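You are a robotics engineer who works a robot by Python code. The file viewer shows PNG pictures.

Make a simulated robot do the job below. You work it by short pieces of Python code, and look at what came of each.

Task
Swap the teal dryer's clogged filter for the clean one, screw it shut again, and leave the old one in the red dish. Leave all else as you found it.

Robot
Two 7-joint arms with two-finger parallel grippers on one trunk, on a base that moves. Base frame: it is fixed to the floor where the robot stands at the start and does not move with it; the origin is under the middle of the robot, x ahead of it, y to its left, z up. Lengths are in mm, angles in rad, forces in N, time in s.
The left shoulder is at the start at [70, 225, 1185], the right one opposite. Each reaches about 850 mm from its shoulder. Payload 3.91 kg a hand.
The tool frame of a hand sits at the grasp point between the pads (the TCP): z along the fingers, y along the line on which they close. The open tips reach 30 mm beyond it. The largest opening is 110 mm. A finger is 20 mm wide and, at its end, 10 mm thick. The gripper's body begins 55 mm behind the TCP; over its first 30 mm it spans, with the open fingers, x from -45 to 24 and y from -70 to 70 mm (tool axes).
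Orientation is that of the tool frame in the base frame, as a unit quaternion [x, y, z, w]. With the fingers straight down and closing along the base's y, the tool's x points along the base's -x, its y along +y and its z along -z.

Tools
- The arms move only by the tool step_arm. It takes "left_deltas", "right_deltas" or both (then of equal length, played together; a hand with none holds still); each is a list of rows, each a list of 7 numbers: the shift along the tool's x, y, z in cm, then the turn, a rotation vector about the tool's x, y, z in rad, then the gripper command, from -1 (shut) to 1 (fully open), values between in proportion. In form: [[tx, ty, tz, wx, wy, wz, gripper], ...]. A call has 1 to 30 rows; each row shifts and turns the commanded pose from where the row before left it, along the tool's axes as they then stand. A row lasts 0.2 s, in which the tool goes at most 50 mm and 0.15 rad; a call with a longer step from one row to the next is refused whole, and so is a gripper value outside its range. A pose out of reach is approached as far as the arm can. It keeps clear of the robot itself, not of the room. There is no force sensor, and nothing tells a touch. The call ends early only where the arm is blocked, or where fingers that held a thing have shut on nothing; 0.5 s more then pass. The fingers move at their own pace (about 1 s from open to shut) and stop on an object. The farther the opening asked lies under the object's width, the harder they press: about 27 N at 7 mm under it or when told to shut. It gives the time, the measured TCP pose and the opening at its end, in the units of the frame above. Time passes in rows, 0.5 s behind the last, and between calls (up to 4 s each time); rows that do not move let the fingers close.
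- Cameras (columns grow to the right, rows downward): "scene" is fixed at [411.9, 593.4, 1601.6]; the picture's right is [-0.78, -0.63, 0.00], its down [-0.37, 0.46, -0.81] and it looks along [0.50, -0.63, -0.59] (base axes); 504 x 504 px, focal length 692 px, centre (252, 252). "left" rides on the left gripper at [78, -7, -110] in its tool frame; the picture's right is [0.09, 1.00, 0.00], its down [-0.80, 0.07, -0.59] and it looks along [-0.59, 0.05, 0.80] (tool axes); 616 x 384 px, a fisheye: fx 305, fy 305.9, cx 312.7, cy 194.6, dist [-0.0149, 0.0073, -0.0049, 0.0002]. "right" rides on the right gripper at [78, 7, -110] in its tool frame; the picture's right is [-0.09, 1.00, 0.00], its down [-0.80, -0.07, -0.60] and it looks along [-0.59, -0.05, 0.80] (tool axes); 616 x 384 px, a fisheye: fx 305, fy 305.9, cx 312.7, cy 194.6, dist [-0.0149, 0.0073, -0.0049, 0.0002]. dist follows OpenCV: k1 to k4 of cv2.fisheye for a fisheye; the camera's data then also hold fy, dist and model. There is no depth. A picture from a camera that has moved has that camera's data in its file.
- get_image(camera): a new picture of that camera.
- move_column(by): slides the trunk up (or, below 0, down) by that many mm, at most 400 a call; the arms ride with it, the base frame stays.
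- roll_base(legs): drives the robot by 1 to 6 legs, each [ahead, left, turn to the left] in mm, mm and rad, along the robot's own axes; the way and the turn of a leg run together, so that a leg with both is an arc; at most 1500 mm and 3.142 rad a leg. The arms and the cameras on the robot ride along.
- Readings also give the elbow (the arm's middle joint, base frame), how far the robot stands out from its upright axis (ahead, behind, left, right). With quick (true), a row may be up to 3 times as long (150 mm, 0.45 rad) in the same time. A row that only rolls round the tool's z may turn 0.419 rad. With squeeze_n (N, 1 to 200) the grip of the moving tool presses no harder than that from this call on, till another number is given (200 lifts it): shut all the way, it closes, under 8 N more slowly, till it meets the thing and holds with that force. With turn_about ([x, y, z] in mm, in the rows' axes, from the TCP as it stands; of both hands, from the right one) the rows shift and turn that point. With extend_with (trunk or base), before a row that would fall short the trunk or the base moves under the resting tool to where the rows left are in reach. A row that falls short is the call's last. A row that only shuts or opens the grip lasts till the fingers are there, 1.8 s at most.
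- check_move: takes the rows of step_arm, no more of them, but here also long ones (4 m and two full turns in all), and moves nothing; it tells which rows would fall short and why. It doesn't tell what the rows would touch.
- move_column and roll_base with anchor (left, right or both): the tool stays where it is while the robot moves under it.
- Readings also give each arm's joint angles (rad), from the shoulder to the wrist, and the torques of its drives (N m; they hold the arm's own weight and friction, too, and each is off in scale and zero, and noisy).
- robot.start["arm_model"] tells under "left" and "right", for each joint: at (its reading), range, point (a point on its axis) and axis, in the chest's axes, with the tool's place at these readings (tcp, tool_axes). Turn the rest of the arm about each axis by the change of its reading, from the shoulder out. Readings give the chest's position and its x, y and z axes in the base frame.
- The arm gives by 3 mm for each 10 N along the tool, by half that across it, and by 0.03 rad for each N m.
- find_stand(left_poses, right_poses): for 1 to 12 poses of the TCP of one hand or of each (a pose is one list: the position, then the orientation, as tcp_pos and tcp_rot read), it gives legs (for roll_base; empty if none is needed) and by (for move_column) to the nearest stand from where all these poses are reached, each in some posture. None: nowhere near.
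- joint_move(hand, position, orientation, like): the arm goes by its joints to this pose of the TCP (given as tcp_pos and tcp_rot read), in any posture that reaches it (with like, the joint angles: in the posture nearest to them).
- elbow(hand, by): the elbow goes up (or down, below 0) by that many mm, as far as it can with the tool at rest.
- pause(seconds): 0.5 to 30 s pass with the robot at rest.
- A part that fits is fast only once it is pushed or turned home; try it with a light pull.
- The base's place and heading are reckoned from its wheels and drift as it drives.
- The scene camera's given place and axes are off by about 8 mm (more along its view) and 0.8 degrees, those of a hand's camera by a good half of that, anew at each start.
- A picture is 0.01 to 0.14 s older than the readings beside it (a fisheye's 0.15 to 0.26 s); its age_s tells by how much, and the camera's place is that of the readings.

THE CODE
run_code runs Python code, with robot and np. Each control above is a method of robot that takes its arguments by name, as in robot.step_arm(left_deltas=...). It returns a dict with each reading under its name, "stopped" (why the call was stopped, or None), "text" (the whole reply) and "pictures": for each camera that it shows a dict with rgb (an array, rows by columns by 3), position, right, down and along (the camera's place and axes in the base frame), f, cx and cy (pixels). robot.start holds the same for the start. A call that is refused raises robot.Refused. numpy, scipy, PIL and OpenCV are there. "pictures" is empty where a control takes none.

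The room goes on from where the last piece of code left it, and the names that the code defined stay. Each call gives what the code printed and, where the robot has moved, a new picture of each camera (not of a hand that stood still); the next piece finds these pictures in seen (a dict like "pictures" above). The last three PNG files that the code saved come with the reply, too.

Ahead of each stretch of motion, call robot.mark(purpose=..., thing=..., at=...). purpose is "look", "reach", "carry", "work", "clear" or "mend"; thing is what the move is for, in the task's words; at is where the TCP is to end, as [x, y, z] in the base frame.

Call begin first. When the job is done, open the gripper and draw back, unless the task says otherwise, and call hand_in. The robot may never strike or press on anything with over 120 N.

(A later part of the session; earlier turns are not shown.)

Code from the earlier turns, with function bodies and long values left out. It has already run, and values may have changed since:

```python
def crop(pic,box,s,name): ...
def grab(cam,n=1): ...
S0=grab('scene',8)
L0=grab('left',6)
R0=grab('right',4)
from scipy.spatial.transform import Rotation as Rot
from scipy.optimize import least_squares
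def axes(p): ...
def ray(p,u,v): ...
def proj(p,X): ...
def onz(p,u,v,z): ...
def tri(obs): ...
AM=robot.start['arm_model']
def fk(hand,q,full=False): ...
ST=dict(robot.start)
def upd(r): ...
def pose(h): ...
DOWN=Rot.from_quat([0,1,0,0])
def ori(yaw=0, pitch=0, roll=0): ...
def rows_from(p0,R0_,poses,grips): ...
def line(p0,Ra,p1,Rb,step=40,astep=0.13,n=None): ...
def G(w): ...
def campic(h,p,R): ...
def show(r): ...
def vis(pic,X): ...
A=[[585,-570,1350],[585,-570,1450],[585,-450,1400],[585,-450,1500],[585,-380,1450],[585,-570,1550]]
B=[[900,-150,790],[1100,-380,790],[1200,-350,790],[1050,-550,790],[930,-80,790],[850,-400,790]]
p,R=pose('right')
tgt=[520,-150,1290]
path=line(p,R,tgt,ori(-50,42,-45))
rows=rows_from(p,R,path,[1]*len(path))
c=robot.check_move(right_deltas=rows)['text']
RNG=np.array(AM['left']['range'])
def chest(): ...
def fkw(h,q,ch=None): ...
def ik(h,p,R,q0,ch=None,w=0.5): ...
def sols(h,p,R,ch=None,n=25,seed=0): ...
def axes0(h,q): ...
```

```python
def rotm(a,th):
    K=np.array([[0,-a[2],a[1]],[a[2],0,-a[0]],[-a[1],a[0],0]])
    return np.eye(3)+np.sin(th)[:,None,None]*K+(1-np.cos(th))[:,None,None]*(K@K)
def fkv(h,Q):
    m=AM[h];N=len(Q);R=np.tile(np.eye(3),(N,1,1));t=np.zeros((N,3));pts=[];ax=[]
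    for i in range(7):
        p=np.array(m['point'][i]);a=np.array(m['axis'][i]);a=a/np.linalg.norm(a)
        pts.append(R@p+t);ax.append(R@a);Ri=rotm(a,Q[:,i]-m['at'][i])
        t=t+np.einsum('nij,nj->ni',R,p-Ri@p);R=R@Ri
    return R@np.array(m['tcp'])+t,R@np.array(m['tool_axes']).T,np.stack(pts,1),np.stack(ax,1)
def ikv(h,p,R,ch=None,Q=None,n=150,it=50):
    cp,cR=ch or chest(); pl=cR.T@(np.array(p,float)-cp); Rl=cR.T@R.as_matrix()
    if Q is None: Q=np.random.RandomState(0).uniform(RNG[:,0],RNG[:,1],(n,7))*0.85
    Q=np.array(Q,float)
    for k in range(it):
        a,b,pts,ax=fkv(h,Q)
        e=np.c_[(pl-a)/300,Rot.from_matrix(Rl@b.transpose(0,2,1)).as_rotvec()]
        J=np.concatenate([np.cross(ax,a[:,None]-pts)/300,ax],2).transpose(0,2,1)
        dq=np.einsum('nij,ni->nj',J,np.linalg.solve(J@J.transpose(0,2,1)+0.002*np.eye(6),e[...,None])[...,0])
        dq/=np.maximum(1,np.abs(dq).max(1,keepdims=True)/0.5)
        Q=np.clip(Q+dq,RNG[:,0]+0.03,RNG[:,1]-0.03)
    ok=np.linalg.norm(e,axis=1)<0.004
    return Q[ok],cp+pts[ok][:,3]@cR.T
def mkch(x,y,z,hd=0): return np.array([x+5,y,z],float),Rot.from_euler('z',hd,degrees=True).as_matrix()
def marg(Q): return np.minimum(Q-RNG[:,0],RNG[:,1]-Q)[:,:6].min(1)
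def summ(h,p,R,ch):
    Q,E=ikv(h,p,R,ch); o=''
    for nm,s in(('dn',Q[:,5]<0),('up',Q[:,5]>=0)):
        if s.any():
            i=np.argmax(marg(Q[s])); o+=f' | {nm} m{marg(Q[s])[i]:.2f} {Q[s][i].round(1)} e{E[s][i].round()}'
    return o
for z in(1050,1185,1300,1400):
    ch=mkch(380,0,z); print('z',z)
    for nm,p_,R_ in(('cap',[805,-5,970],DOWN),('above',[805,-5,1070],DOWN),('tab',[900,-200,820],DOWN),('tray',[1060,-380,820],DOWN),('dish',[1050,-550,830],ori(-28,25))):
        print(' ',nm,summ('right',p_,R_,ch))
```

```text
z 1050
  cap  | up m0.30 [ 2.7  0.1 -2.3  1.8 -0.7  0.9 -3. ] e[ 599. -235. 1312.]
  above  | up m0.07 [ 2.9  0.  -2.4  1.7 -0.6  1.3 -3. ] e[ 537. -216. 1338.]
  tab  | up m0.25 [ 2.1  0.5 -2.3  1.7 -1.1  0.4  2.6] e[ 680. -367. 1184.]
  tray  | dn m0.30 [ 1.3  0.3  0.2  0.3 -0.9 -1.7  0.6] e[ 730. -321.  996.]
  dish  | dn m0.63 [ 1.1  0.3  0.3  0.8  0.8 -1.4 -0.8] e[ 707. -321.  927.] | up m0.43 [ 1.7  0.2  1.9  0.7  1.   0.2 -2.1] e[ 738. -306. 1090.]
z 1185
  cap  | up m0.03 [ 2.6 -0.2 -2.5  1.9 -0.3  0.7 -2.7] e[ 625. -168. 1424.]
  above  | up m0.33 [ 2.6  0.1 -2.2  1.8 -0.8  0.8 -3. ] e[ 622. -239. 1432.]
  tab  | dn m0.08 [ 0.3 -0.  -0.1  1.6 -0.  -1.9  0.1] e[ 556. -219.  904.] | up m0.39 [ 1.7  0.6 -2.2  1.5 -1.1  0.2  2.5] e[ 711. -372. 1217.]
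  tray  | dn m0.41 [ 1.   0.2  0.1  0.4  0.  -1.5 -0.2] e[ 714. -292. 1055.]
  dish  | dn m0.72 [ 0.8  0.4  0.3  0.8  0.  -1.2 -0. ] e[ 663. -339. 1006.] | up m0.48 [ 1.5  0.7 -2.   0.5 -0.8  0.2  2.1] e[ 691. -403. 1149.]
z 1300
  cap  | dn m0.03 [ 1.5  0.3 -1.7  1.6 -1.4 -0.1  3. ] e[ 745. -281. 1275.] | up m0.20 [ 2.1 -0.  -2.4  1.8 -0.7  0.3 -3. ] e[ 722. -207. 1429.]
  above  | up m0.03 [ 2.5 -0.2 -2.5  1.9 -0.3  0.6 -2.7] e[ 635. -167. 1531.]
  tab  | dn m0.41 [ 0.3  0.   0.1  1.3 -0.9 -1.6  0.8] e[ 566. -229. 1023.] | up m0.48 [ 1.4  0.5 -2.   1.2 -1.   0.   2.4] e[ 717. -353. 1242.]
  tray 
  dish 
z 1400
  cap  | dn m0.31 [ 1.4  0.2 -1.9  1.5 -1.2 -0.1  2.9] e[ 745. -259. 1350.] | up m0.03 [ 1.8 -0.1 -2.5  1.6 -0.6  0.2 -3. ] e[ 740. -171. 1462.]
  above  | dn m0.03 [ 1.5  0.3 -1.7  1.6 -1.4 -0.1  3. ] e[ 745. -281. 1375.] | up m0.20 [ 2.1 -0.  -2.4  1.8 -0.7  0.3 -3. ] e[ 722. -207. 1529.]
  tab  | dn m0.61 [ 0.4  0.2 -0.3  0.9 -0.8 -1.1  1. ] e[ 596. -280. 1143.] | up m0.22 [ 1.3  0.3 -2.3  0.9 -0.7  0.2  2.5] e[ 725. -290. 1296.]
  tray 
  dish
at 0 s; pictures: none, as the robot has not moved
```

```python
res=[]
for pos in([520,-200,1250],[560,-150,1280],[560,-250,1250],[560,-200,1200]):
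  for yaw in range(-70,1,10):
    for pitch in range(30,61,10):
        for roll in range(-90,1,15):
            R=ori(yaw,pitch,roll); pc=campic('right',pos,R)
            a,b=vis(pc,A).sum(),vis(pc,B).sum()
            if a>=4 and b==6: res.append((a,pos,yaw,pitch,roll))
print(len(res))
Q0=np.array([2.2,0.3,-2.1,1.6,-1.0,0.4,2.4])+np.random.RandomState(1).normal(0,0.3,(12,7))
out=[]
for a,pos,yaw,pitch,roll in res:
    Q,E=ikv('right',pos,ori(yaw,pitch,roll),Q=Q0,it=30)
    if len(Q): i=np.argmax(marg(Q)); out.append((round(marg(Q)[i],2),int(a),pos,yaw,pitch,roll,Q[i].round(2),E[i].round()))
out.sort(key=lambda x:-x[0])
for o in out[:14]: print(o)
```

```text
28
(np.float64(0.1), 5, [520, -200, 1250], -40, 50, -45, array([ 2.86,  0.21, -2.35,  1.83, -1.37,  0.31,  2.64]), array([ 166., -274., 1466.]))
(np.float64(0.1), 4, [560, -250, 1250], -40, 50, -45, array([ 2.77,  0.32, -2.39,  1.73, -1.37,  0.18,  2.49]), array([ 189., -307., 1449.]))
(np.float64(0.07), 4, [520, -200, 1250], -50, 60, -75, array([ 2.87, -0.02, -2.44,  1.81, -1.4 ,  0.32,  2.32]), array([ 167., -207., 1470.]))
(np.float64(0.06), 5, [520, -200, 1250], -40, 60, -60, array([ 2.9 ,  0.13, -2.39,  1.93, -1.33,  0.19,  2.51]), array([ 155., -249., 1473.]))
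(np.float64(0.05), 4, [560, -150, 1280], -30, 40, -15, array([ 2.71,  0.19, -2.22,  1.48, -1.41,  0.42,  2.83]), array([ 206., -266., 1451.]))
(np.float64(0.05), 5, [560, -250, 1250], -50, 50, -45, array([ 2.74,  0.18, -2.46,  1.62, -1.41,  0.29,  2.6 ]), array([ 200., -266., 1454.]))
(np.float64(0.05), 6, [560, -200, 1200], -50, 50, -45, array([ 2.65,  0.08, -2.39,  1.65, -1.42,  0.27,  2.77]), array([ 226., -236., 1442.]))
(np.float64(0.04), 5, [520, -200, 1250], -50, 50, -60, array([ 2.83,  0.08, -2.4 ,  1.73, -1.43,  0.41,  2.46]), array([ 176., -236., 1467.]))
(np.float64(0.03), 5, [520, -200, 1250], -60, 40, -60, array([ 2.81, -0.01, -2.51,  1.54, -1.44,  0.68,  2.44]), array([ 185., -209., 1463.]))
(np.float64(0.03), 5, [520, -200, 1250], -50, 40, -45, array([ 2.81,  0.14, -2.39,  1.64, -1.44,  0.54,  2.62]), array([ 182., -252., 1463.]))
(np.float64(0.03), 5, [560, -150, 1280], -50, 40, -45, array([ 2.73, -0.11, -2.48,  1.29, -1.44,  0.7 ,  2.49]), array([ 204., -179., 1451.]))
(np.float64(0.03), 4, [560, -150, 1280], -50, 40, -30, array([ 2.73, -0.11, -2.48,  1.29, -1.44,  0.7 ,  2.76]), array([ 204., -179., 1451.]))
(np.float64(0.03), 6, [560, -150, 1280], -50, 50, -45, array([ 2.75, -0.14, -2.45,  1.39, -1.44,  0.54,  2.59]), array([ 197., -172., 1453.]))
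(np.float64(0.03), 5, [560, -150, 1280], -40, 40, -30, array([ 2.72,  0.05, -2.33,  1.39, -1.44,  0.53,  2.67]), array([ 205., -225., 1454.]))
at 0 s; pictures: none, as the robot has not moved
```

```python
tgt=[520,-200,1250]
robot.mark(purpose='look',thing='clean filter, and the light stand beside the way',at=tgt)
try:
    r=upd(robot.joint_move(hand='right',position=tgt,orientation=[float(x) for x in ori(-40,50,-45).as_quat()],like=[2.86,0.21,-2.35,1.83,-1.37,0.31,2.64])); show(r)
    R1=grab('right',6); crop(R1,(0,0,616,384),2,'a.png')
except robot.Refused as e: print(e)
```

```text
stopped None
left_tcp_pos [514.3, 221.3, 1155.5]
left_tcp_rot [0.0, 1.0, 0.0, -0.001]
left_gripper_width 110.2
left_joint angles [2.532, 0.454, -2.33, 1.485, -1.464, 0.841, 2.311]
left_elbow [240.4, 345.3, 1404.0]
right_tcp_pos [519.3, -200.8, 1249.3]
right_tcp_rot [-0.04, 0.905, -0.288, 0.312]
right_gripper_width 109.8
right_joint angles [2.852, 0.232, -2.316, 1.84, -1.405, 0.29, 2.639]
right_elbow [164.9, -277.3, 1464.8]
robot x, y, heading [0.0, 0.7, -0.004]
stands out [568.0, 265.0, 425.0, 349.0]
chest position [3.7, 0.6, 1185.4]
at 7 s; pictures: scene, right, a.png
```

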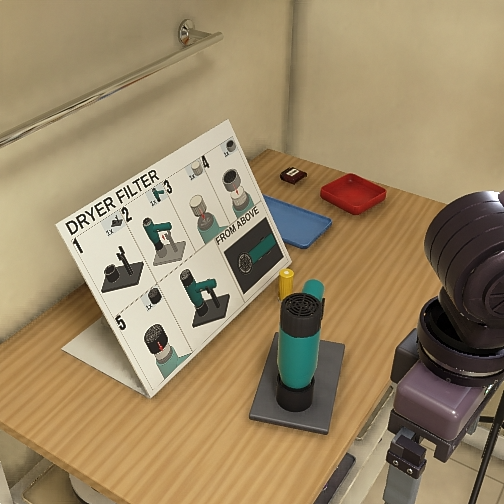

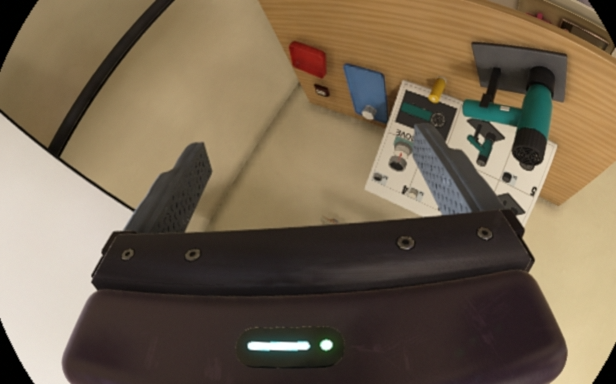

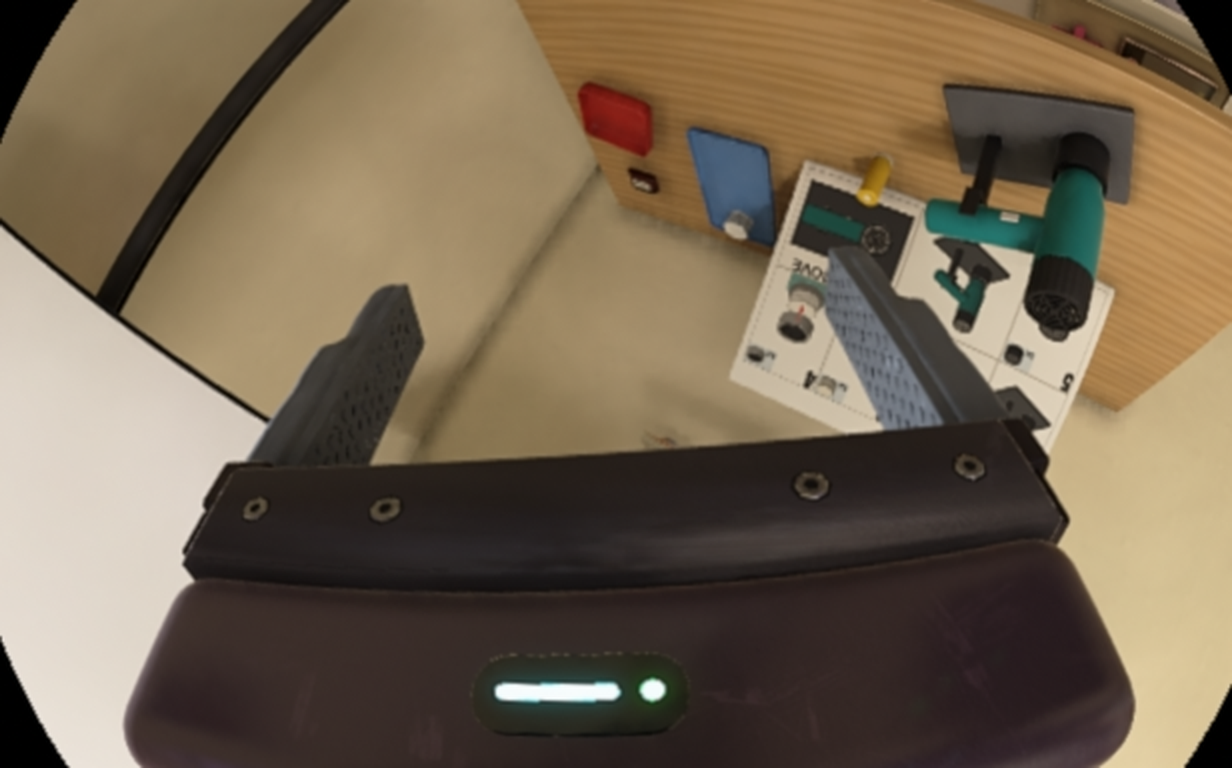

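```python
print(R1['position'])
for uv in[(0,109),(55,154),(100,187),(134,209)]:
    d=ray(R1,*uv); print(uv,d,'az',np.degrees(np.arctan2(d[1],d[0])).round(1),'el',np.degrees(np.arcsin(d[2])).round(1))
n=np.cross(ray(R1,0,109),ray(R1,134,209)); e=np.cross(n,[0,0,1]); print(n/np.linalg.norm(n),e/np.linalg.norm(e))
for uv in[(163,0),(100,78),(57,148)]:
    d=ray(R1,*uv); print('pole',np.degrees(np.arctan2(d[1],d[0])).round(1))
for uv in[(100,235),(32,368),(0,330),(10,345),(60,380)]:
    d=ray(R0,*uv); print('pole R0',np.degrees(np.arctan2(d[1],d[0])).round(1),np.degrees(np.arcsin(d[2])).round(1))
for uv in[(0,125),(0,300),(0,335),(35,380),(65,360),(70,380)]:
    d=ray(L0,*uv); print('L0',uv,np.degrees(np.arctan2(d[1],d[0])).round(1),np.degrees(np.arcsin(d[2])).round(1))
for uv in[(504,0),(504,100),(504,180)]:
    d=ray(S0,*uv); print('S0',uv,np.degrees(np.arctan2(d[1],d[0])).round(1),np.degrees(np.arcsin(d[2])).round(1))
crop(R1,(280,30,420,140),8,'a.png');crop(R1,(410,30,580,180),7,'b.png')
```

```text
[ 392.5 -159.7 1274.7]
(0, 109) [ 0.227 -0.963  0.144] az -76.7 el 8.3
(55, 154) [ 0.445 -0.881  0.162] az -63.2 el 9.3
(100, 187) [ 0.598 -0.783  0.172] az -52.7 el 9.9
(134, 209) [ 0.696 -0.697  0.173] az -45.0 el 10.0
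[-0.128  0.117  0.985] [ 0.676  0.737 -0.   ]
pole -64.0
pole -63.5
pole -63.4
pole R0 -54.8 -32.5
pole R0 -54.7 -5.2
pole R0 -62.2 -7.3
pole R0 -59.6 -6.3
pole R0 -49.6 -6.1
L0 (0, 125) -76.0 -30.0
L0 (0, 300) -54.4 -11.3
L0 (0, 335) -51.6 -6.4
L0 (35, 380) -43.3 -3.5
L0 (65, 360) -39.7 -9.6
L0 (70, 380) -37.7 -6.9
S0 (504, 0) -70.9 -15.3
S0 (504, 100) -72.5 -22.4
S0 (504, 180) -74.0 -28.3
at 7 s; pictures: a.png, b.png
```

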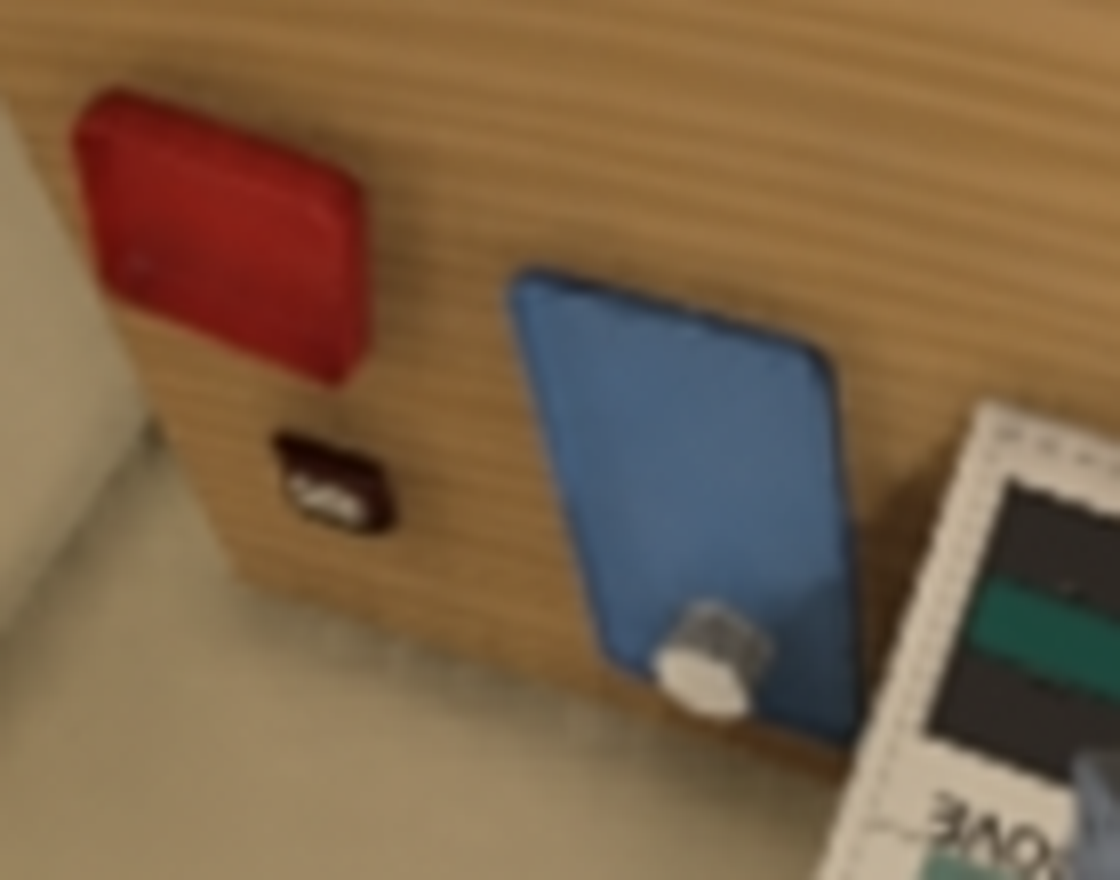

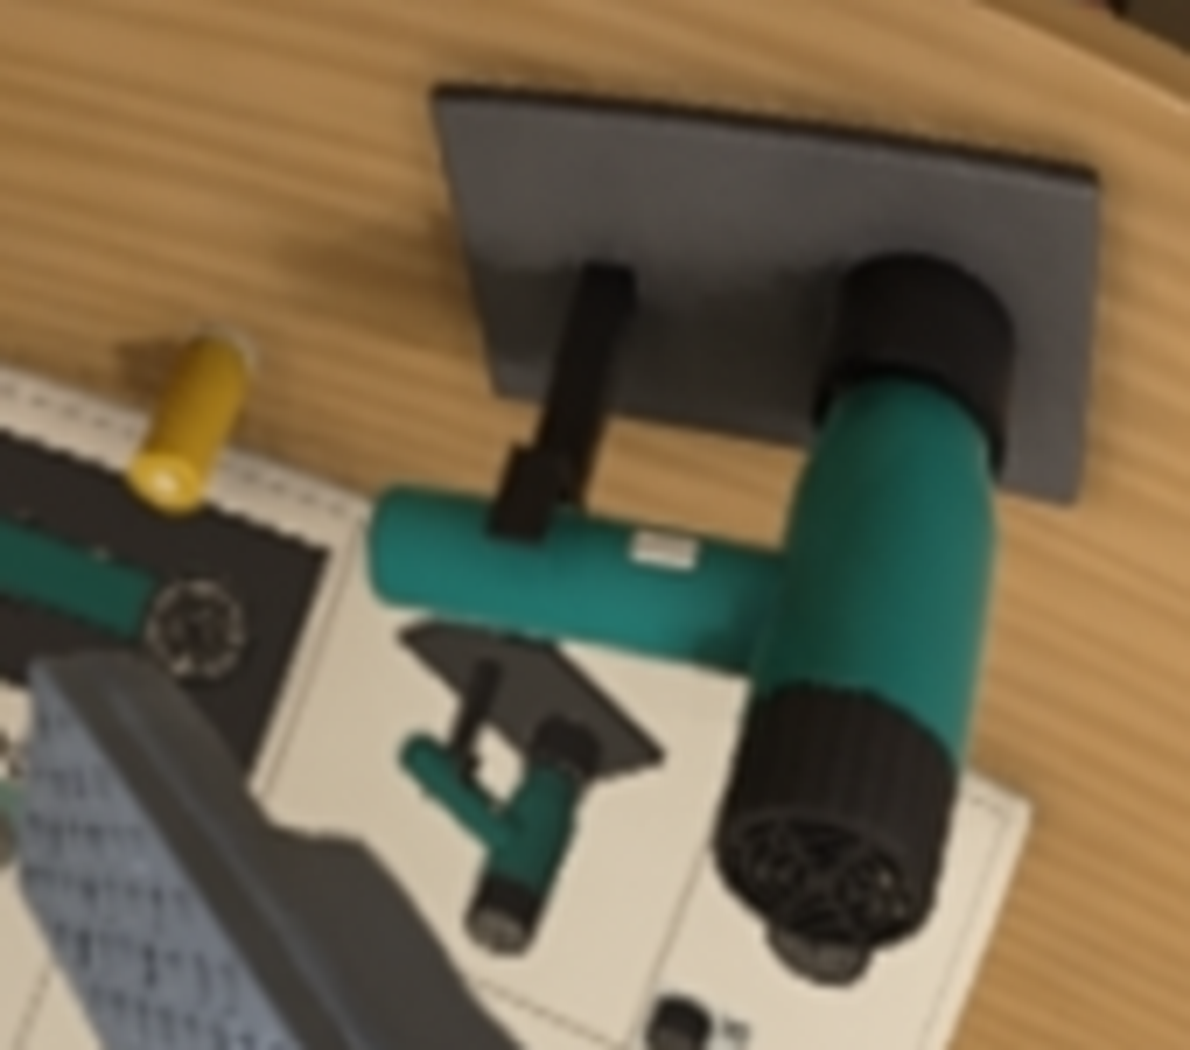

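```python
PICS={'S0':('scene',S0,0),'L0':('left',L0,0),'R0':('right',R0,0),'R1':('right',R1,0)}
OBS={
'pA':{'S0':(344.3,343.9),'R1':(471.4,43.4),'L0':(129,195.5)},
'pB':{'S0':(327.9,430.4),'R1':(566.6,56),'R0':(419.6,203)},
'pC':{'S0':(248.9,415.1),'R1':(563.4,101.7),'L0':(222,212.5)},
'pD':{'S0':(275.4,331.9),'R1':(480.3,86)},
'cap':{'S0':(301.05,304.35),'R1':(527.9,154.6)},
'yel':{'S0':(285.95,272.25),'R1':(433.6,98.6)},
'cBL':{'S0':(149.6,397.9),'R1':(556.7,144.3)},
'cBR':{'S0':(291.6,261.6),'R1':(402.7,79.8)},
'cTR':{'S0':(227.9,118.6),'R1':(364.5,188.8)},
'lab':{'S0':(292.4,171.8),'R1':(320.4,91.7),'L0':(74,281.3)},
'tFR':{'S0':(267.4,148.4),'R1':(309.3,101.8),'L0':(78,297)},
'tNL':{'L0':(319.3,145),'R0':(513,172)},
'dish':{'S0':(352.9,189.6),'R1':(306.8,61)},
'tray':{'S0':(331.6,219.9),'R1':(343.9,64.9),'L0':(75,249.5)},
}
def adj(p,e,b=None):
    d=dict(p); a=axes(p); pos=p['position']+a.T@e[:3]; a=Rot.from_rotvec(a.T@e[3:]).apply(a)
    if b is not None:
        Rz=Rot.from_rotvec([0,0,b[2]]); c=np.array([400,0,0.]); pos=Rz.apply(pos-c)+c+[b[0],b[1],0]; a=Rz.apply(a)
    d['position']=pos; d['right'],d['down'],d['along']=a; return d
CI={'scene':0,'left':1,'right':2}
LEVEL=[(['pA','pB','pC','pD'],0.5),(['cBL','cBR','tFR','tNL'],2)]
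EXTRA=[]
def ba(verbose=True):
    global ERR,PT,BOFF
    names=list(OBS); X0=[tri([(PICS[k][1],*uv) for k,uv in OBS[n].items()])[0] for n in names]
    last=max(v[2] for v in PICS.values())
    sig=np.r_[[5,5,9,.009,.009,.009],[3,3,4,.005,.005,.005]*2]
    def f(x):
        E=x[:18].reshape(3,6); Bo=x[18:18+3*last].reshape(-1,3); X=dict(zip(names,x[18+3*last:].reshape(-1,3))); r=[x[:18]/sig,(Bo/[10,10,.015]).ravel()]
        pc={k:adj(p,E[CI[c]],Bo[ep] if ep<last else None) for k,(c,p,ep) in PICS.items()}
        for n in names:
            for k,uv in OBS[n].items(): r.append((proj(pc[k],X[n])[0]-uv)/0.5)
        for g,s in LEVEL:
            z=np.array([X[n][2] for n in g]); r.append((z-z.mean())/s)
        for ex in EXTRA: r.append(ex(E,X,pc))
        return np.concatenate(r)
    s=least_squares(f,np.r_[np.zeros(18+3*last),np.ravel(X0)],x_scale='jac',loss='soft_l1',f_scale=2)
    ERR=s.x[:18].reshape(3,6); BOFF=s.x[18:18+3*last].reshape(-1,3); PT=dict(zip(names,s.x[18+3*last:].reshape(-1,3)))
    sd=np.sqrt(np.diag(np.linalg.inv(s.jac.T@s.jac)))[18+3*last:].reshape(-1,3)
    if verbose:
        print('cost',s.cost); print(ERR,BOFF)
        for n,d in zip(names,sd): print(n,PT[n].round(1),d.round(1),{k:(proj(fix(*PICS[k]),PT[n])[0]-uv).round(1).tolist() for k,uv in OBS[n].items()})
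def fix(c,p,ep=None):
    if ep is None: ep=0 if c=='scene' else len(BOFF)
    return adj(p,ERR[CI[c]],BOFF[ep] if ep<len(BOFF) else None)
ba()
zt=PT['cBL'][2]
print('filter',onz(fix('right',R1),369.8,109,zt+3),onz(fix('right',R1),367.3,114.8,zt+33))
```

```text
cost 14.380185496892679
[[ 4.653  3.484 -5.112  0.005 -0.001 -0.014]
 [ 1.476 -1.14  -3.865  0.001 -0.008  0.006]
 [ 0.869  0.581  4.647 -0.005  0.005  0.003]] []
pA [ 812.2 -162.9  803.4] [5.1 3.1 4.7] {'S0': [0.2, -0.2], 'R1': [0.1, -0.0], 'L0': [0.2, 0.1]}
pB [731.    6.4 803.6] [4.1 2.4 4.6] {'S0': [-0.1, 0.1], 'R1': [-0.2, 0.0], 'R0': [-0.1, -0.2]}
pC [837.2  57.3 803.5] [5.  2.4 4.7] {'S0': [0.2, 0.1], 'R1': [-0.2, -0.2], 'L0': [0.3, 0.2]}
pD [ 918.8 -112.7  803.4] [6.1 3.  4.7] {'S0': [0.1, -0.3], 'R1': [0.3, -0.1]}
cap [804.3 -11.9 990.9] [4.4 2.2 2.9] {'S0': [0.1, 0.2], 'R1': [-0.2, 0.2]}
yel [ 965.1 -200.3  856.5] [6.7 3.5 4.5] {'S0': [-0.0, -0.2], 'R1': [0.2, -0.2]}
cBL [979.5 124.2 797. ] [6.5 2.8 5. ] {'S0': [-0.0, 0.1], 'R1': [-0.1, 0.0]}
cBR [1020.4 -295.5  798.4] [7.8 4.7 5.3] {'S0': [-0.2, 0.1], 'R1': [-0.1, -0.3]}
cTR [1165.5 -278.5 1061.8] [8.6 4.3 3. ] {'S0': [-0.0, 0.0], 'R1': [-0.0, 0.0]}
lab [1216.4 -563.7  811.6] [11.6  8.7  6.2] {'S0': [0.2, 0.1], 'R1': [-0.2, -0.1], 'L0': [0.4, 0.4]}
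tFR [1353.2 -643.3  795.4] [13.3  9.7  5.8] {'S0': [-0.1, -0.2], 'R1': [0.4, 0.7], 'L0': [-0.6, -0.6]}
tNL [673.3 242.4 795.6] [3.8 3.4 5.3] {'L0': [-0.1, -0.2], 'R0': [0.2, 0.4]}
dish [1061.8 -579.1  816.1] [9.8 8.8 6.3] {'S0': [0.0, 0.1], 'R1': [-0.1, 0.1]}
tray [1039.1 -461.2  804.6] [8.8 6.8 5.9] {'S0': [-0.3, 0.0], 'R1': [0.2, -0.1], 'L0': [-0.7, -0.1]}
filter [1226.185 -389.698  799.991] [1213.632 -384.115  829.991]
at 7 s; pictures: none, as the robot has not moved
```

```python
def mkch(x,y,z,hd=0):
    Rz=Rot.from_euler('z',hd,degrees=True).as_matrix(); return np.array([x,y,z],float)+Rz@[4,0,0],Rz
QD=np.array([0.5,0.3,0,1.3,0,-1.2,0])+np.random.RandomState(1).normal(0,0.45,(24,7))
QU=np.array([2.2,0.3,-2.1,1.6,-1.0,0.4,0.5])+np.random.RandomState(1).normal(0,0.35,(24,7))
def best(h,p,R,ch,Q0):
    Q,E=ikv(h,p,R,ch,Q=Q0,it=25)
    if not len(Q): return 0,None,None
    i=np.argmax(marg(Q)); return round(float(marg(Q)[i]),2),Q[i].round(1),E[i].round()
for bx,by,hd in((430,10,0),(430,10,15),(430,10,30),(380,-20,15),(380,-20,30),(330,-80,30)):
  for z in(1120,1200):
    ch=mkch(bx,by,z,hd); print(bx,by,hd,z,'L cap',best('left',[804,-12,975],ori(0,0,150),ch,QU)[0],best('left',[804,-12,1060],ori(0,0,150),ch,QU)[0],'park',best('left',[820,160,830],ori(0,0,150),ch,QU)[0])
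    for t in(30,40):
        f=np.array([1222,-388,815])-ori(0,t).apply([0,0,25])
        print('   tilt',t,'filter',best('right',f,ori(0,t),ch,QD),'dish',best('right',[1050,-570,845],ori(-30,t),ch,QD)[0],'dryer',[(best('right',[795,-20,995],ori(y,t),ch,QD)[0],best('right',[795,-20,1040],ori(y,t),ch,QD)[0]) for y in(30,60,90)])
```

```text
430 10 0 1120 L cap 0.51 0.37 park 0.36
   tilt 30 filter (0.46, array([ 1.1,  0.2,  0.3,  0.5, -0. , -1.1, -0.3]), array([ 771., -280., 1007.])) dish 0.69 dryer [(0.03, 0.03), (0.11, 0.15), (0.24, 0.25)]
   tilt 40 filter (0.68, array([ 0.9,  0.3,  0.1,  0.7, -0.5, -0.9,  0.2]), array([ 739., -310.,  965.])) dish 0.87 dryer [(0, 0), (0.03, 0.05), (0.21, 0.23)]
430 10 0 1200 L cap 0.5 0.51 park 0.37
   tilt 30 filter (0, None, None) dish 0.9 dryer [(0.06, 0.03), (0.11, 0.1), (0.14, 0.21)]
   tilt 40 filter (0.49, array([ 0.9,  0.1,  0.5,  0.5, -0. , -0.8, -0.5]), array([ 750., -268., 1042.])) dish 0.98 dryer [(0, 0), (0.05, 0.03), (0.13, 0.2)]
430 10 15 1120 L cap 0.28 0.29 park 0.43
   tilt 30 filter (0.76, array([ 0.8,  0.6,  0.4,  0.8, -0.7, -1.2,  0.3]), array([ 783., -298.,  957.])) dish 0.63 dryer [(0, 0), (0, 0), (0.05, 0.09)]
   tilt 40 filter (0.84, array([ 0.6,  0.4,  0.6,  1.1, -0.6, -1.1,  0.2]), array([ 757., -278.,  916.])) dish 0.76 dryer [(0, 0), (0, 0), (0.04, 0.04)]
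430 10 15 1200 L cap 0.25 0.28 park 0.42
   tilt 30 filter (0.75, array([ 0.8,  0.4,  0.6,  0.8, -0.1, -1.1, -0.4]), array([ 783., -248., 1012.])) dish 0.8 dryer [(0, 0), (0, 0), (0.04, 0.03)]
   tilt 40 filter (0.85, array([ 0.6,  0.5,  0.5,  0.9, -0.5, -0.9,  0.2]), array([ 746., -287.,  989.])) dish 0.94 dryer [(0, 0), (0, 0), (0.06, 0.03)]
430 10 30 1120 L cap 0 0 park 0.35
   tilt 30 filter (0.64, array([ 0.5,  0.7,  0.9,  1. , -0.8, -1.3,  0.3]), array([ 808., -258.,  929.])) dish 0.58 dryer [(0, 0), (0, 0), (0, 0)]
   tilt 40 filter (0.8, array([ 0.5,  0.5,  1.1,  1.2, -0.7, -1.2,  0.1]), array([ 787., -228.,  896.])) dish 0.72 dryer [(0, 0), (0, 0), (0, 0)]
430 10 30 1200 L cap 0 0 park 0.32
   tilt 30 filter (0.88, array([ 0.4,  0.6,  0.9,  0.9, -0.6, -1.1,  0.1]), array([ 791., -252.,  990.])) dish 0.78 dryer [(0, 0), (0, 0), (0, 0)]
   tilt 40 filter (0.85, array([ 0.4,  0.5,  1.1,  1.1, -0.5, -1. , -0.1]), array([ 772., -221.,  963.])) dish 0.88 dryer [(0, 0), (0, 0), (0, 0)]
380 -20 15 1120 L cap 0.29 0.27 park 0.4
   tilt 30 filter (0.56, array([ 1. ,  0.4,  0.4,  0.6,  0. , -1.2, -0.4]), array([ 771., -278.,  993.])) dish 0.68 dryer [(0, 0), (0.1, 0.14), (0.24, 0.28)]
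   tilt 40 filter (0.79, array([ 0.8,  0.4,  0.5,  0.8, -0.3, -1. , -0. ]), array([ 742., -288.,  948.])) dish 0.85 dryer [(0, 0), (0, 0.04), (0.2, 0.23)]
380 -20 15 1200 L cap 0.28 0.29 park 0.38
   tilt 30 filter (0, None, None) dish 0.89 dryer [(0.05, 0), (0.09, 0.09), (0.23, 0.23)]
   tilt 40 filter (0.58, array([ 0.9,  0.3,  0.7,  0.6,  0. , -0.8, -0.5]), array([ 750., -261., 1031.])) dish 1.0 dryer [(0, 0), (0.03, 0.03), (0.21, 0.19)]
380 -20 30 1120 L cap 0 0 park 0.32
   tilt 30 filter (0.78, array([ 0.7,  0.7,  0.7,  0.8, -0.6, -1.2,  0.2]), array([ 783., -286.,  959.])) dish 0.65 dryer [(0, 0), (0, 0), (0.06, 0.11)]
   tilt 40 filter (0.91, array([ 0.5,  0.6,  0.8,  1. , -0.6, -1.1,  0.1]), array([ 759., -269.,  920.])) dish 0.79 dryer [(0, 0), (0, 0), (0.04, 0.07)]
380 -20 30 1200 L cap 0 0 park 0.31
   tilt 30 filter (0.69, array([ 0.7,  0.5,  0.9,  0.7, -0. , -1.1, -0.5]), array([ 786., -241., 1021.])) dish 0.82 dryer [(0, 0), (0, 0), (0.07, 0.06)]
   tilt 40 filter (0.86, array([ 0.6,  0.5,  0.9,  0.9, -0.2, -1. , -0.3]), array([ 758., -239.,  988.])) dish 0.94 dryer [(0, 0), (0, 0), (0.06, 0.04)]
330 -80 30 1120 L cap 0 0 park 0.28
   tilt 30 filter (0.59, array([ 0.9,  0.6,  0.6,  0.6,  0. , -1.2, -0.3]), array([ 768., -290.,  987.])) dish 0.67 dryer [(0, 0), (0.15, 0.19), (0.29, 0.33)]
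   tilt 40 filter (0.84, array([ 0.8,  0.5,  0.8,  0.9, -0. , -1.1, -0.4]), array([ 745., -271.,  944.])) dish 0.84 dryer [(0, 0), (0.06, 0.09), (0.24, 0.27)]
330 -80 30 1200 L cap 0 0 park 0.27
   tilt 30 filter (0.2, array([ 1. ,  0.7,  0.5,  0.2,  0. , -0.9, -0.3]), array([ 776., -303., 1092.])) dish 0.87 dryer [(0.09, 0), (0.14, 0.13), (0.27, 0.27)]
   tilt 40 filter (0.61, array([ 0.8,  0.5,  0.8,  0.6,  0. , -0.8, -0.5]), array([ 745., -275., 1025.])) dish 1.01 dryer [(0.06, 0.03), (0.07, 0.05), (0.24, 0.23)]
at 7 s; pictures: none, as the robot has not moved
```

```python
ch=mkch(385,-10,1125,10)
def lst(h,p,R,ch,Q0,k=3):
    Q,E=ikv(h,p,R,ch,Q=Q0,it=30); o=np.argsort(-marg(Q))[:k] if len(Q) else []
    for i in o: print('    ',round(marg(Q)[i],2),Q[i].round(2),E[i].round())
for nm,p_,R_ in(('ready',[790,-180,1040],ori(85,35)),('dryer90',[804,-20,995],ori(90,35)),('dryer105',[804,-20,995],ori(105,35)),('dryer75',[804,-20,995],ori(75,35)),('mid',[880,-280,1000],ori(35,35)),('dish',[1050,-570,845],ori(-20,35)),('filter',[1210,-388,835],ori(0,35)),('filterup',[1200,-388,870],ori(0,35))):
    print(nm); lst('right',p_,R_,ch,QD)
for nm,p_,R_ in(('cap',[804,-12,990],ori(0,0,150)),('above',[804,-12,1080],ori(0,0,150)),('park',[820,160,830],ori(0,0,150)),('side',[800,160,1060],ori(0,0,150))):
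    print(nm); lst('left',p_,R_,ch,QU)
```

```text
ready
     0.25 [ 0.27  1.72  0.17  2.27 -1.21  0.7   1.23] [ 550. -510. 1176.]
     0.25 [ 0.25  1.71  0.19  2.26 -1.22  0.7   1.23] [ 552. -510. 1173.]
     0.24 [ 0.32  1.76  0.1   2.27 -1.16  0.71  1.24] [ 545. -509. 1186.]
dryer90
     0.29 [-0.8   2.16  0.99  2.23 -0.73  0.44  1.6 ] [ 669. -432. 1245.]
     0.03 [ 1.27  0.92 -0.88  2.16 -1.44  0.21  1.42] [ 718. -413. 1081.]
     0.03 [ 1.27  0.92 -0.88  2.16 -1.44  0.21  1.42] [ 718. -413. 1081.]
dryer105
     0.28 [-0.87  2.2   1.04  2.12 -0.77  0.62  1.33] [ 683. -421. 1242.]
     0.03 [ 1.38  0.9  -1.02  2.04 -1.44  0.38  1.13] [ 727. -407. 1099.]
     0.03 [ 1.38  0.9  -1.02  2.04 -1.44  0.38  1.13] [ 727. -406. 1098.]
dryer75
     0.19 [-0.73  2.16  0.95  2.32 -0.73  0.27  1.89] [ 660. -434. 1253.]
     0.03 [ 1.26  0.93 -0.86  2.26 -1.44  0.06  1.73] [ 716. -416. 1080.]
     0.03 [ 1.26  0.93 -0.86  2.26 -1.44  0.06  1.73] [ 716. -416. 1079.]
mid
     0.04 [-0.34  1.41  0.79  2.16 -1.42  0.07  1.67] [ 546. -513. 1087.]
     0.03 [-0.28  1.4   0.75  2.16 -1.44  0.06  1.67] [ 548. -512. 1084.]
     0.03 [-0.28  1.4   0.74  2.16 -1.44  0.06  1.67] [ 548. -512. 1084.]
dish
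     0.77 [ 0.53  0.52  0.71  1.15 -0.61 -1.24  0.3 ] [ 660. -354.  915.]
     0.74 [ 0.54  0.48  0.74  1.17 -0.48 -1.27  0.16] [ 664. -341.  911.]
     0.72 [ 0.55  0.45  0.75  1.19 -0.38 -1.29  0.04] [ 668. -333.  909.]
filter
     0.53 [ 1.03  0.33  0.42  0.56 -0.02 -1.03 -0.36] [ 758. -278.  996.]
     0.53 [ 1.03  0.33  0.42  0.56 -0.02 -1.03 -0.36] [ 758. -278.  996.]
     0.52 [ 1.03  0.31  0.45  0.56  0.04 -1.03 -0.43] [ 759. -274.  997.]
filterup
     0.71 [ 0.97  0.33  0.4   0.74 -0.11 -1.16 -0.24] [ 751. -279.  983.]
     0.71 [ 0.97  0.33  0.4   0.74 -0.12 -1.16 -0.24] [ 750. -279.  983.]
     0.71 [ 0.97  0.33  0.4   0.74 -0.13 -1.16 -0.23] [ 750. -280.  983.]
cap
     0.36 [ 2.31 -0.04 -1.96  1.63 -1.1   0.71  0.47] [ 642.  234. 1321.]
     0.36 [ 2.31 -0.04 -1.96  1.63 -1.1   0.71  0.47] [ 642.  234. 1321.]
     0.36 [ 2.3  -0.04 -1.96  1.63 -1.1   0.71  0.47] [ 643.  234. 1321.]
above
     0.34 [ 2.53 -0.06 -1.99  1.53 -1.12  0.98  0.39] [ 596.  219. 1365.]
     0.34 [ 2.54 -0.06 -2.    1.54 -1.1   0.98  0.4 ] [ 594.  218. 1367.]
     0.33 [ 2.52 -0.06 -1.98  1.53 -1.14  0.97  0.38] [ 597.  220. 1364.]
park
     0.4 [ 1.95  0.38 -2.16  1.8  -1.06  0.25  0.15] [ 662.  366. 1222.]
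     0.38 [ 1.97  0.37 -2.19  1.8  -1.04  0.26  0.16] [ 661.  363. 1226.]
     0.36 [ 1.92  0.4  -2.12  1.79 -1.11  0.23  0.13] [ 662.  371. 1212.]
side
     0.34 [ 2.61  0.35 -2.23  1.85 -1.1   0.86  0.16] [ 552.  337. 1367.]
     0.34 [ 2.6   0.36 -2.21  1.85 -1.13  0.85  0.15] [ 555.  340. 1365.]
     0.33 [ 2.61  0.35 -2.23  1.85 -1.1   0.87  0.16] [ 552.  337. 1368.]
at 7 s; pictures: none, as the robot has not moved
```

```python
QU2=np.r_[QU,np.array([1.7,0.3,-2.1,0.7,-0.7,0.3,0.0])+np.random.RandomState(2).normal(0,0.3,(24,7))]
for bx,by,hd,z in((385,-10,10,1060),(385,-10,10,1000),(410,0,0,1060),(385,-30,0,1060)):
    ch=mkch(bx,by,z,hd); print('==',bx,by,hd,z)
    for nm,p_,R_ in(('dryer30',[795,-20,995],ori(30,35,180)),('dryer50',[795,-20,995],ori(50,35,180)),('dryer70',[795,-20,995],ori(70,35,180)),('dryer50up',[795,-20,1040],ori(50,35,180)),('mid',[880,-250,1000],ori(25,35,180)),('dish',[1050,-570,845],ori(-20,35,180)),('filter',[1210,-388,835],ori(0,35,180)),('filterup',[1200,-388,870],ori(0,35,180))):
        print('  ',nm,best('right',p_,R_,ch,QU2))
    for nm,p_,R_ in(('cap',[804,-12,990],ori(0,0,150)),('above',[804,-12,1050],ori(0,0,150)),('park',[820,160,830],ori(0,0,150)),('side',[850,160,1030],ori(0,0,150))):
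        print('   L',nm,best('left',p_,R_,ch,QU))
```

```text
== 385 -10 10 1060
   dryer30 (0.12, array([ 2.3,  0.8, -1.6,  2.4, -1.3,  0.1, -0.2]), array([ 697., -381., 1212.]))
   dryer50 (0.14, array([ 2.2,  0.9, -1.5,  2.4, -1.2,  0.2, -0.7]), array([ 689., -420., 1168.]))
   dryer70 (0.21, array([ 2.1,  1. , -1.6,  2.3, -1.1,  0.3, -1.1]), array([ 678., -439., 1150.]))
   dryer50up (0.21, array([ 2.3,  0.9, -1.6,  2.3, -1.2,  0.3, -0.7]), array([ 674., -418., 1195.]))
   mid (0.05, array([ 2.9,  1.5, -2.3,  2.2, -1.4,  0.1, -1.1]), array([ 568., -508., 1097.]))
   dish (0.54, array([ 1.9,  1.3, -2. ,  1.1, -0.9, -0.1, -1.3]), array([ 624., -490., 1079.]))
   filter (0.39, array([ 1.6,  0.6, -2.1,  0.4, -0.8,  0.4, -1.3]), array([ 773., -329., 1070.]))
   filterup (0.5, array([ 1.7,  0.7, -1.9,  0.5, -0.9,  0.2, -1.4]), array([ 762., -351., 1089.]))
   L cap (0.35, array([ 2.5, -0. , -2. ,  1.6, -1.1,  0.9,  0.4]), array([ 608.,  225., 1290.]))
   L above (0.32, array([ 2.6, -0.1, -2. ,  1.5, -1.1,  1.1,  0.3]), array([ 577.,  208., 1313.]))
   L park (0.39, array([ 2.1,  0.4, -2.2,  1.8, -1.1,  0.4,  0.2]), array([ 639.,  361., 1205.]))
   L side (0.28, array([ 2.6,  0.2, -2.3,  1.6, -1.2,  1. , -0. ]), array([ 573.,  298., 1305.]))
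== 385 -10 10 1000
   dryer30 (0.21, array([ 2.6,  0.7, -1.8,  2.3, -1.2,  0.3, -0.3]), array([ 645., -385., 1200.]))
   dryer50 (0.23, array([ 2.4,  0.9, -1.6,  2.3, -1.2,  0.4, -0.7]), array([ 669., -417., 1143.]))
   dryer70 (0.3, array([ 2.3,  1. , -1.6,  2.2, -1.1,  0.5, -1.1]), array([ 665., -433., 1124.]))
   dryer50up (0.32, array([ 2.6,  0.9, -1.8,  2.2, -1.2,  0.5, -0.7]), array([ 635., -414., 1181.]))
   mid (0, None, None)
   dish (0.41, array([ 2.1,  1.3, -2.1,  1.1, -1.1, -0.1, -1.3]), array([ 624., -487., 1042.]))
   filter (0.39, array([ 1.8,  0.6, -2.2,  0.4, -0.9,  0.4, -1.3]), array([ 771., -326., 1042.]))
   filterup (0.46, array([ 1.8,  0.6, -2.1,  0.5, -1. ,  0.4, -1.4]), array([ 762., -339., 1061.]))
   L cap (0.32, array([ 2.6, -0.1, -2. ,  1.5, -1.1,  1.1,  0.3]), array([ 577.,  208., 1253.]))
   L above (0.22, array([ 2.7, -0.2, -2.1,  1.3, -1.2,  1.3,  0.2]), array([ 546.,  176., 1267.]))
   L park (0.38, array([ 2.3,  0.4, -2.2,  1.8, -1.1,  0.6,  0.2]), array([ 614.,  355., 1183.]))
   L side (0.2, array([ 2.7,  0.1, -2.4,  1.4, -1.3,  1.2, -0.2]), array([ 554.,  263., 1264.]))
== 410 0 0 1060
   dryer30 (0.17, array([ 2.2,  0.6, -1.5,  2.3, -1.3,  0.1, -0.3]), array([ 682., -382., 1219.]))
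   dryer50 (0.18, array([ 2.1,  0.8, -1.5,  2.3, -1.2,  0.2, -0.7]), array([ 677., -421., 1175.]))
   dryer70 (0.26, array([ 2. ,  0.9, -1.5,  2.3, -1.1,  0.3, -1.1]), array([ 667., -438., 1159.]))
   dryer50up (0.25, array([ 2.3,  0.8, -1.5,  2.3, -1.1,  0.3, -0.7]), array([ 653., -419., 1211.]))
   mid (0.27, array([ 2.7,  1.3, -2.2,  2.2, -1.2,  0.2, -1. ]), array([ 539., -506., 1149.]))
   dish (0.58, array([ 1.8,  1.1, -2. ,  1.1, -0.9, -0. , -1.2]), array([ 624., -487., 1088.]))
   filter (0.23, array([ 1.6,  0.3, -2.3,  0.3, -0.6,  0.6, -1.1]), array([ 769., -308., 1062.]))
   filterup (0.38, array([ 1.7,  0.4, -2.1,  0.4, -0.8,  0.4, -1.3]), array([ 760., -329., 1089.]))
   L cap (0.4, array([ 2.6,  0.1, -2. ,  1.8, -1. ,  0.9,  0.7]), array([ 648.,  251., 1308.]))
   L above (0.27, array([ 2.6,  0.1, -2. ,  1.7, -1.2,  1. ,  0.5]), array([ 632.,  247., 1319.]))
   L park (0.33, array([ 2.2,  0.6, -2.2,  2.1, -1.1,  0.3,  0.3]), array([ 684.,  393., 1203.]))
   L side (0.24, array([ 2.7,  0.5, -2.3,  1.8, -1.2,  0.9,  0.1]), array([ 604.,  343., 1307.]))
== 385 -30 0 1060
   dryer30 (0.29, array([ 2.4,  0.5, -1.7,  2.2, -1.1,  0.1, -0.3]), array([ 649., -379., 1253.]))
   dryer50 (0.31, array([ 2.2,  0.7, -1.6,  2.2, -1.1,  0.1, -0.7]), array([ 662., -421., 1201.]))
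   dryer70 (0.38, array([ 2. ,  0.7, -1.5,  2.1, -1.1,  0.3, -1.2]), array([ 669., -439., 1165.]))
   dryer50up (0.36, array([ 2.3,  0.6, -1.6,  2.1, -1.1,  0.3, -0.7]), array([ 643., -419., 1228.]))
   mid (0.37, array([ 2.6,  1.1, -2.2,  2.1, -1.1,  0.2, -0.9]), array([ 541., -517., 1180.]))
   dish (0.58, array([ 1.8,  1. , -2. ,  1.1, -0.9, -0. , -1.1]), array([ 624., -502., 1092.]))
   filter (0, None, None)
   filterup (0.03, array([ 1.6,  0.2, -2.5,  0.2, -0.6,  0.7, -0.9]), array([ 751., -305., 1059.]))
   L cap (0.39, array([ 2.6,  0.2, -2.1,  1.8, -1. ,  0.9,  0.5]), array([ 622.,  234., 1307.]))
   L above (0.27, array([ 2.7,  0.1, -2.1,  1.7, -1.1,  1.1,  0.5]), array([ 591.,  223., 1327.]))
   L park (0.31, array([ 2.2,  0.7, -2.3,  2. , -1.2,  0.3,  0.2]), array([ 654.,  377., 1193.]))
   L side (0.18, array([ 2.7,  0.5, -2.4,  1.7, -1.3,  0.9, -0.1]), array([ 589.,  317., 1300.]))
at 7 s; pictures: none, as the robot has not moved
```

```python
def perp(X): X=np.atleast_2d(X); return (X[:,0]-392.5)*.737-(X[:,1]+159.7)*.676
ch=mkch(400,-10,1320,5)
for t in (25,35):
  for y in (20,35,50):
    print(t,y,best('right',[795,-20,995],ori(y,t),ch,QD),best('right',[795,-20,1040],ori(y,t),ch,QD)[0])
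for nm,p_,R_ in(('cap',[804,-12,990],ori(0,0,150)),('above',[804,-12,1050],ori(0,0,150)),('park',[820,160,830],ori(0,0,150)),('side',[850,160,1030],ori(0,0,150))):
        print('   L',nm,best('left',p_,R_,ch,QU))
q0=np.array(ST['right_joint angles'])
for tgt,Rr in(([520,-230,1050],ori(-10,85)),([500,-200,1000],ori(-15,85))):
    m,q,e=best('right',tgt,Rr,None,QD); print(m,q,e)
    for s in np.linspace(0,1,9):
        a,b,pts=fkw('right',q0+(q-q0)*s); print('  ',a.round(),perp(a).round(),pts[3].round(),perp(pts[3]).round())
```

```text
25 20 (0.32, array([-0.1, -0. , -0.3,  2.2, -0.9, -1.7,  0.9]), array([ 468., -218., 1021.])) 0.22
25 35 (0.29, array([-0. ,  0.2, -0.7,  2.2,  0.7, -1.6, -0.4]), array([ 497., -281., 1024.])) 0.22
25 50 (0.3, array([-0.1,  0. , -0.6,  2.2,  0.7, -1.7, -0.9]), array([ 466., -232., 1021.])) 0.22
35 20 (0.27, array([ 0.1,  0.4, -0.6,  2.2, -1. , -1.4,  1.5]), array([ 531., -322., 1038.])) 0.21
35 35 (0.25, array([-0.2,  0.1, -0.3,  2.3, -0.9, -1.3,  0.7]), array([ 452., -269., 1025.])) 0.18
35 50 (0.23, array([ 0.3,  0.7, -0.7,  2.2, -1.2, -0.9,  1.5]), array([ 601., -391., 1094.])) 0.18
   L cap (0.42, array([ 1.8,  0. , -2.1,  1.7, -1. ,  0.2,  0.5]), array([ 741.,  234., 1392.]))
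   L above (0.44, array([ 2. ,  0. , -2.1,  1.8, -1. ,  0.4,  0.6]), array([ 724.,  237., 1443.]))
   L park (0.35, array([ 1.5,  0.4, -2.2,  1.6, -0.9, -0.1,  0. ]), array([ 716.,  353., 1278.]))
   L side (0.37, array([ 2. ,  0.5, -2.2,  1.8, -1.1,  0.2,  0.2]), array([ 693.,  368., 1419.]))
0.2 [ 0.4  1.  -1.1  2.3  1.2 -0.9  0.2] [ 159. -459. 1020.]
   [ 515. -199. 1252.] [117.] [ 167. -279. 1465.] [-86.]
   [ 540.  -81. 1133.] [56.] [ 241. -305. 1419.] [-13.]
   [ 509.   36. 1067.] [-46.] [ 295. -331. 1353.] [44.]
   [ 472.  117. 1069.] [-129.] [ 324. -357. 1276.] [83.]
   [ 465.  139. 1109.] [-148.] [ 326. -381. 1197.] [101.]
   [ 495.   96. 1140.] [-98.] [ 302. -405. 1126.] [99.]
   [ 532.    3. 1133.] [-7.] [ 259. -428. 1071.] [83.]
   [ 544. -117. 1083.] [83.] [ 204. -448. 1037.] [56.]
   [ 512. -237. 1013.] [140.] [ 147. -467. 1026.] [27.]
0.26 [-0.   0.4 -0.7  2.3  1.2 -0.5 -0.2] [  76. -336.  906.]
   [ 515. -199. 1252.] [117.] [ 167. -279. 1465.] [-86.]
   [ 516.  -45. 1106.] [14.] [ 255. -283. 1415.] [-18.]
   [ 431.  105. 1030.] [-151.] [ 321. -287. 1338.] [33.]
   [ 333.  212. 1059.] [-295.] [ 356. -293. 1244.] [63.]
   [ 299.  248. 1158.] [-344.] [ 358. -299. 1145.] [68.]
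   [ 352.  204. 1246.] [-276.] [ 326. -305. 1051.] [49.]
   [ 450.   92. 1256.] [-128.] [ 264. -313.  974.] [9.]
   [ 518.  -59. 1171.] [24.] [ 180. -321.  923.] [-47.]
   [ 499. -215. 1035.] [116.] [  85. -329.  904.] [-112.]
at 7 s; pictures: none, as the robot has not moved
```

```python
tgt=[505,-225,1000]; Rr=ori(-15,80)
Q,E=ikv('right',tgt,Rr,Q=np.array([[-0.1,0.15,-0.1,2.2,0.2,-0.7,0]])); print(Q,E)
robot.mark(purpose='reach',thing='teal dryer (right hand ready, elbow low to pass the light stand)',at=tgt)
try:
    r=upd(robot.joint_move(hand='right',position=tgt,orientation=[float(x) for x in Rr.as_quat()],like=[float(x) for x in Q[0]])); show(r)
    R2=grab('right',3); crop(R2,(0,0,616,384),2,'a.png')
except robot.Refused as e: print(e)
```

```text
[[-0.24   0.052 -0.359  2.313  0.745 -0.544 -0.364]] [[  16.298 -232.952  889.744]]
stopped None
left_tcp_pos [514.5, 220.6, 1155.6]
left_tcp_rot [0.0, 1.0, 0.0, -0.001]
left_gripper_width 110.2
left_joint angles [2.534, 0.452, -2.332, 1.482, -1.466, 0.843, 2.307]
left_elbow [241.5, 342.0, 1405.6]
right_tcp_pos [504.5, -223.7, 1000.9]
right_tcp_rot [0.098, 0.76, -0.084, 0.637]
right_gripper_width 109.8
right_joint angles [0.316, 0.766, -1.056, 2.271, 1.445, -0.822, -0.045]
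right_elbow [149.9, -422.9, 971.0]
robot x, y, heading [0.0, 0.7, -0.004]
stands out [568.0, 265.0, 424.0, 496.0]
chest position [4.9, 0.0, 1184.6]
at 13 s; pictures: scene, right, a.png
```

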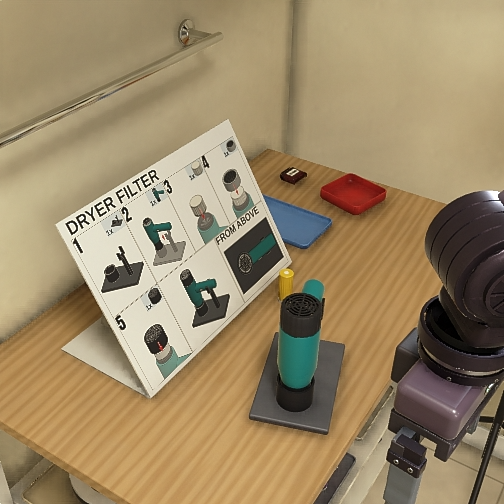

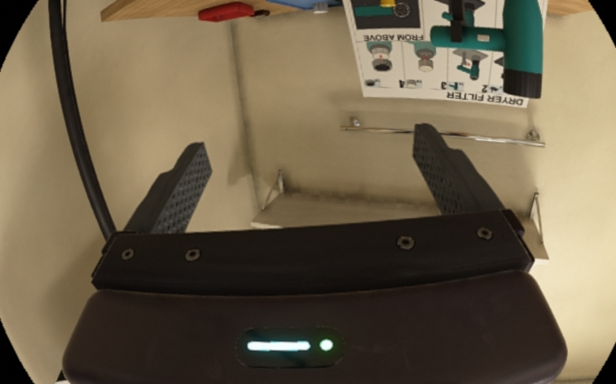

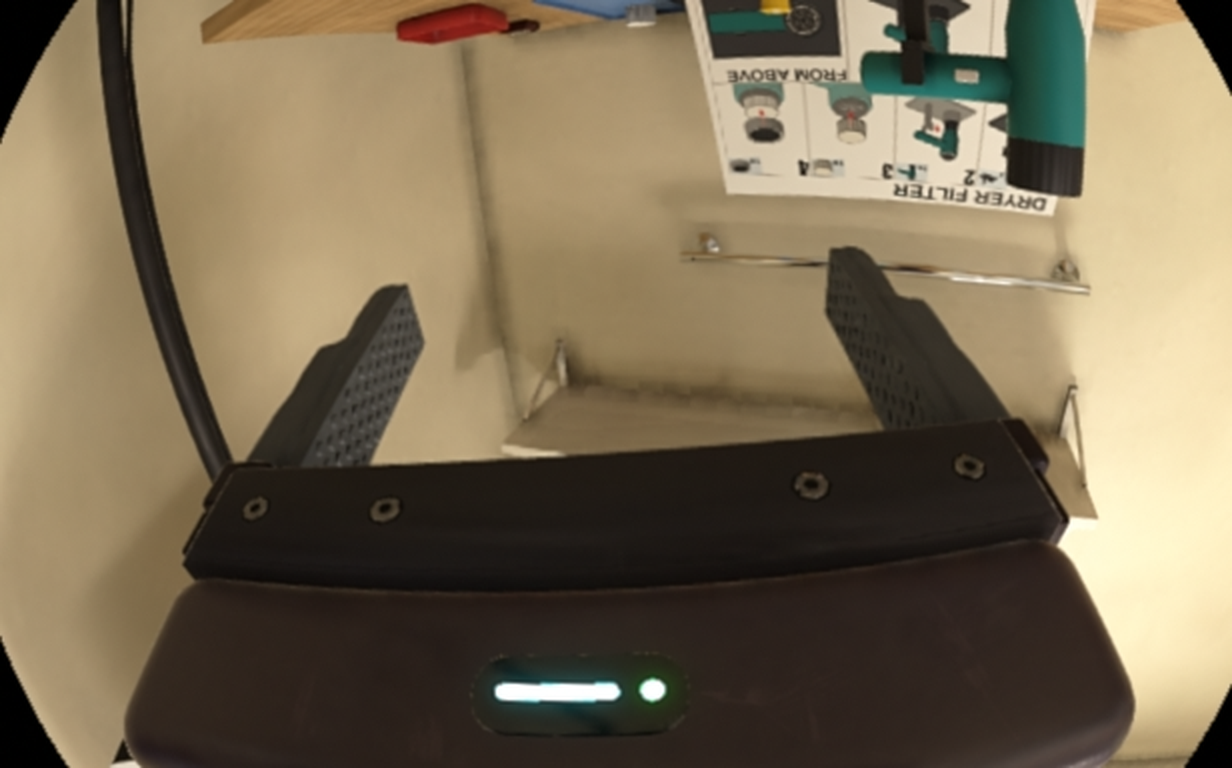

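```python
f1=fix('right',R1);f2=fix('right',R2)
n=np.cross(ray(f1,0,110.5),ray(f1,133,210.5))
for uv in((58,381),(63,381),(66,381)):
    d=ray(f2,*uv); t=n@(f1['position']-f2['position'])/(n@d); X=f2['position']+t*d; print(X,perp(X))
Am=[];bm=[]
for p_,uv in((fix('right',R0),(100,235)),(fix('right',R0),(32,368)),(f1,(163,0)),(f1,(100,78)),(f1,(57,148)),(f2,(61,70)),(f2,(80,150)),(f2,(105,228)),(fix('left',L0),(60,86))):
    d=ray(p_,*uv); nn=np.array([d[1],-d[0]]); nn/=np.linalg.norm(nn); Am.append(nn); bm.append(nn@p_['position'][:2])
print(np.linalg.lstsq(np.array(Am),np.array(bm),rcond=None)[:2])
print(f2['position'],'shelf',tri([(f2,355,121),(fix('scene',S0),186,31)]),ray(f2,252,226),ray(f2,280,195))
crop(R2,(0,280,140,384),8,'a.png');crop(R2,(420,0,570,120),8,'b.png');crop(R2,(185,0,365,50),7,'c.png')
```

```text
[ 396.94  -685.779 1335.154] [358.902]
[ 404.223 -674.459 1334.856] [356.617]
[ 408.463 -667.783 1334.673] [355.229]
(array([ 633.649, -629.509]), array([22.888]))
[ 392.729 -190.638  945.658] shelf (array([1316.513, -330.793, 1172.154]), [array([-0.9,  1. ]), array([-1.4,  1.8])]) [ 0.73  -0.453  0.512] [ 0.816 -0.375  0.439]
at 13 s; pictures: a.png, b.png, c.png
```

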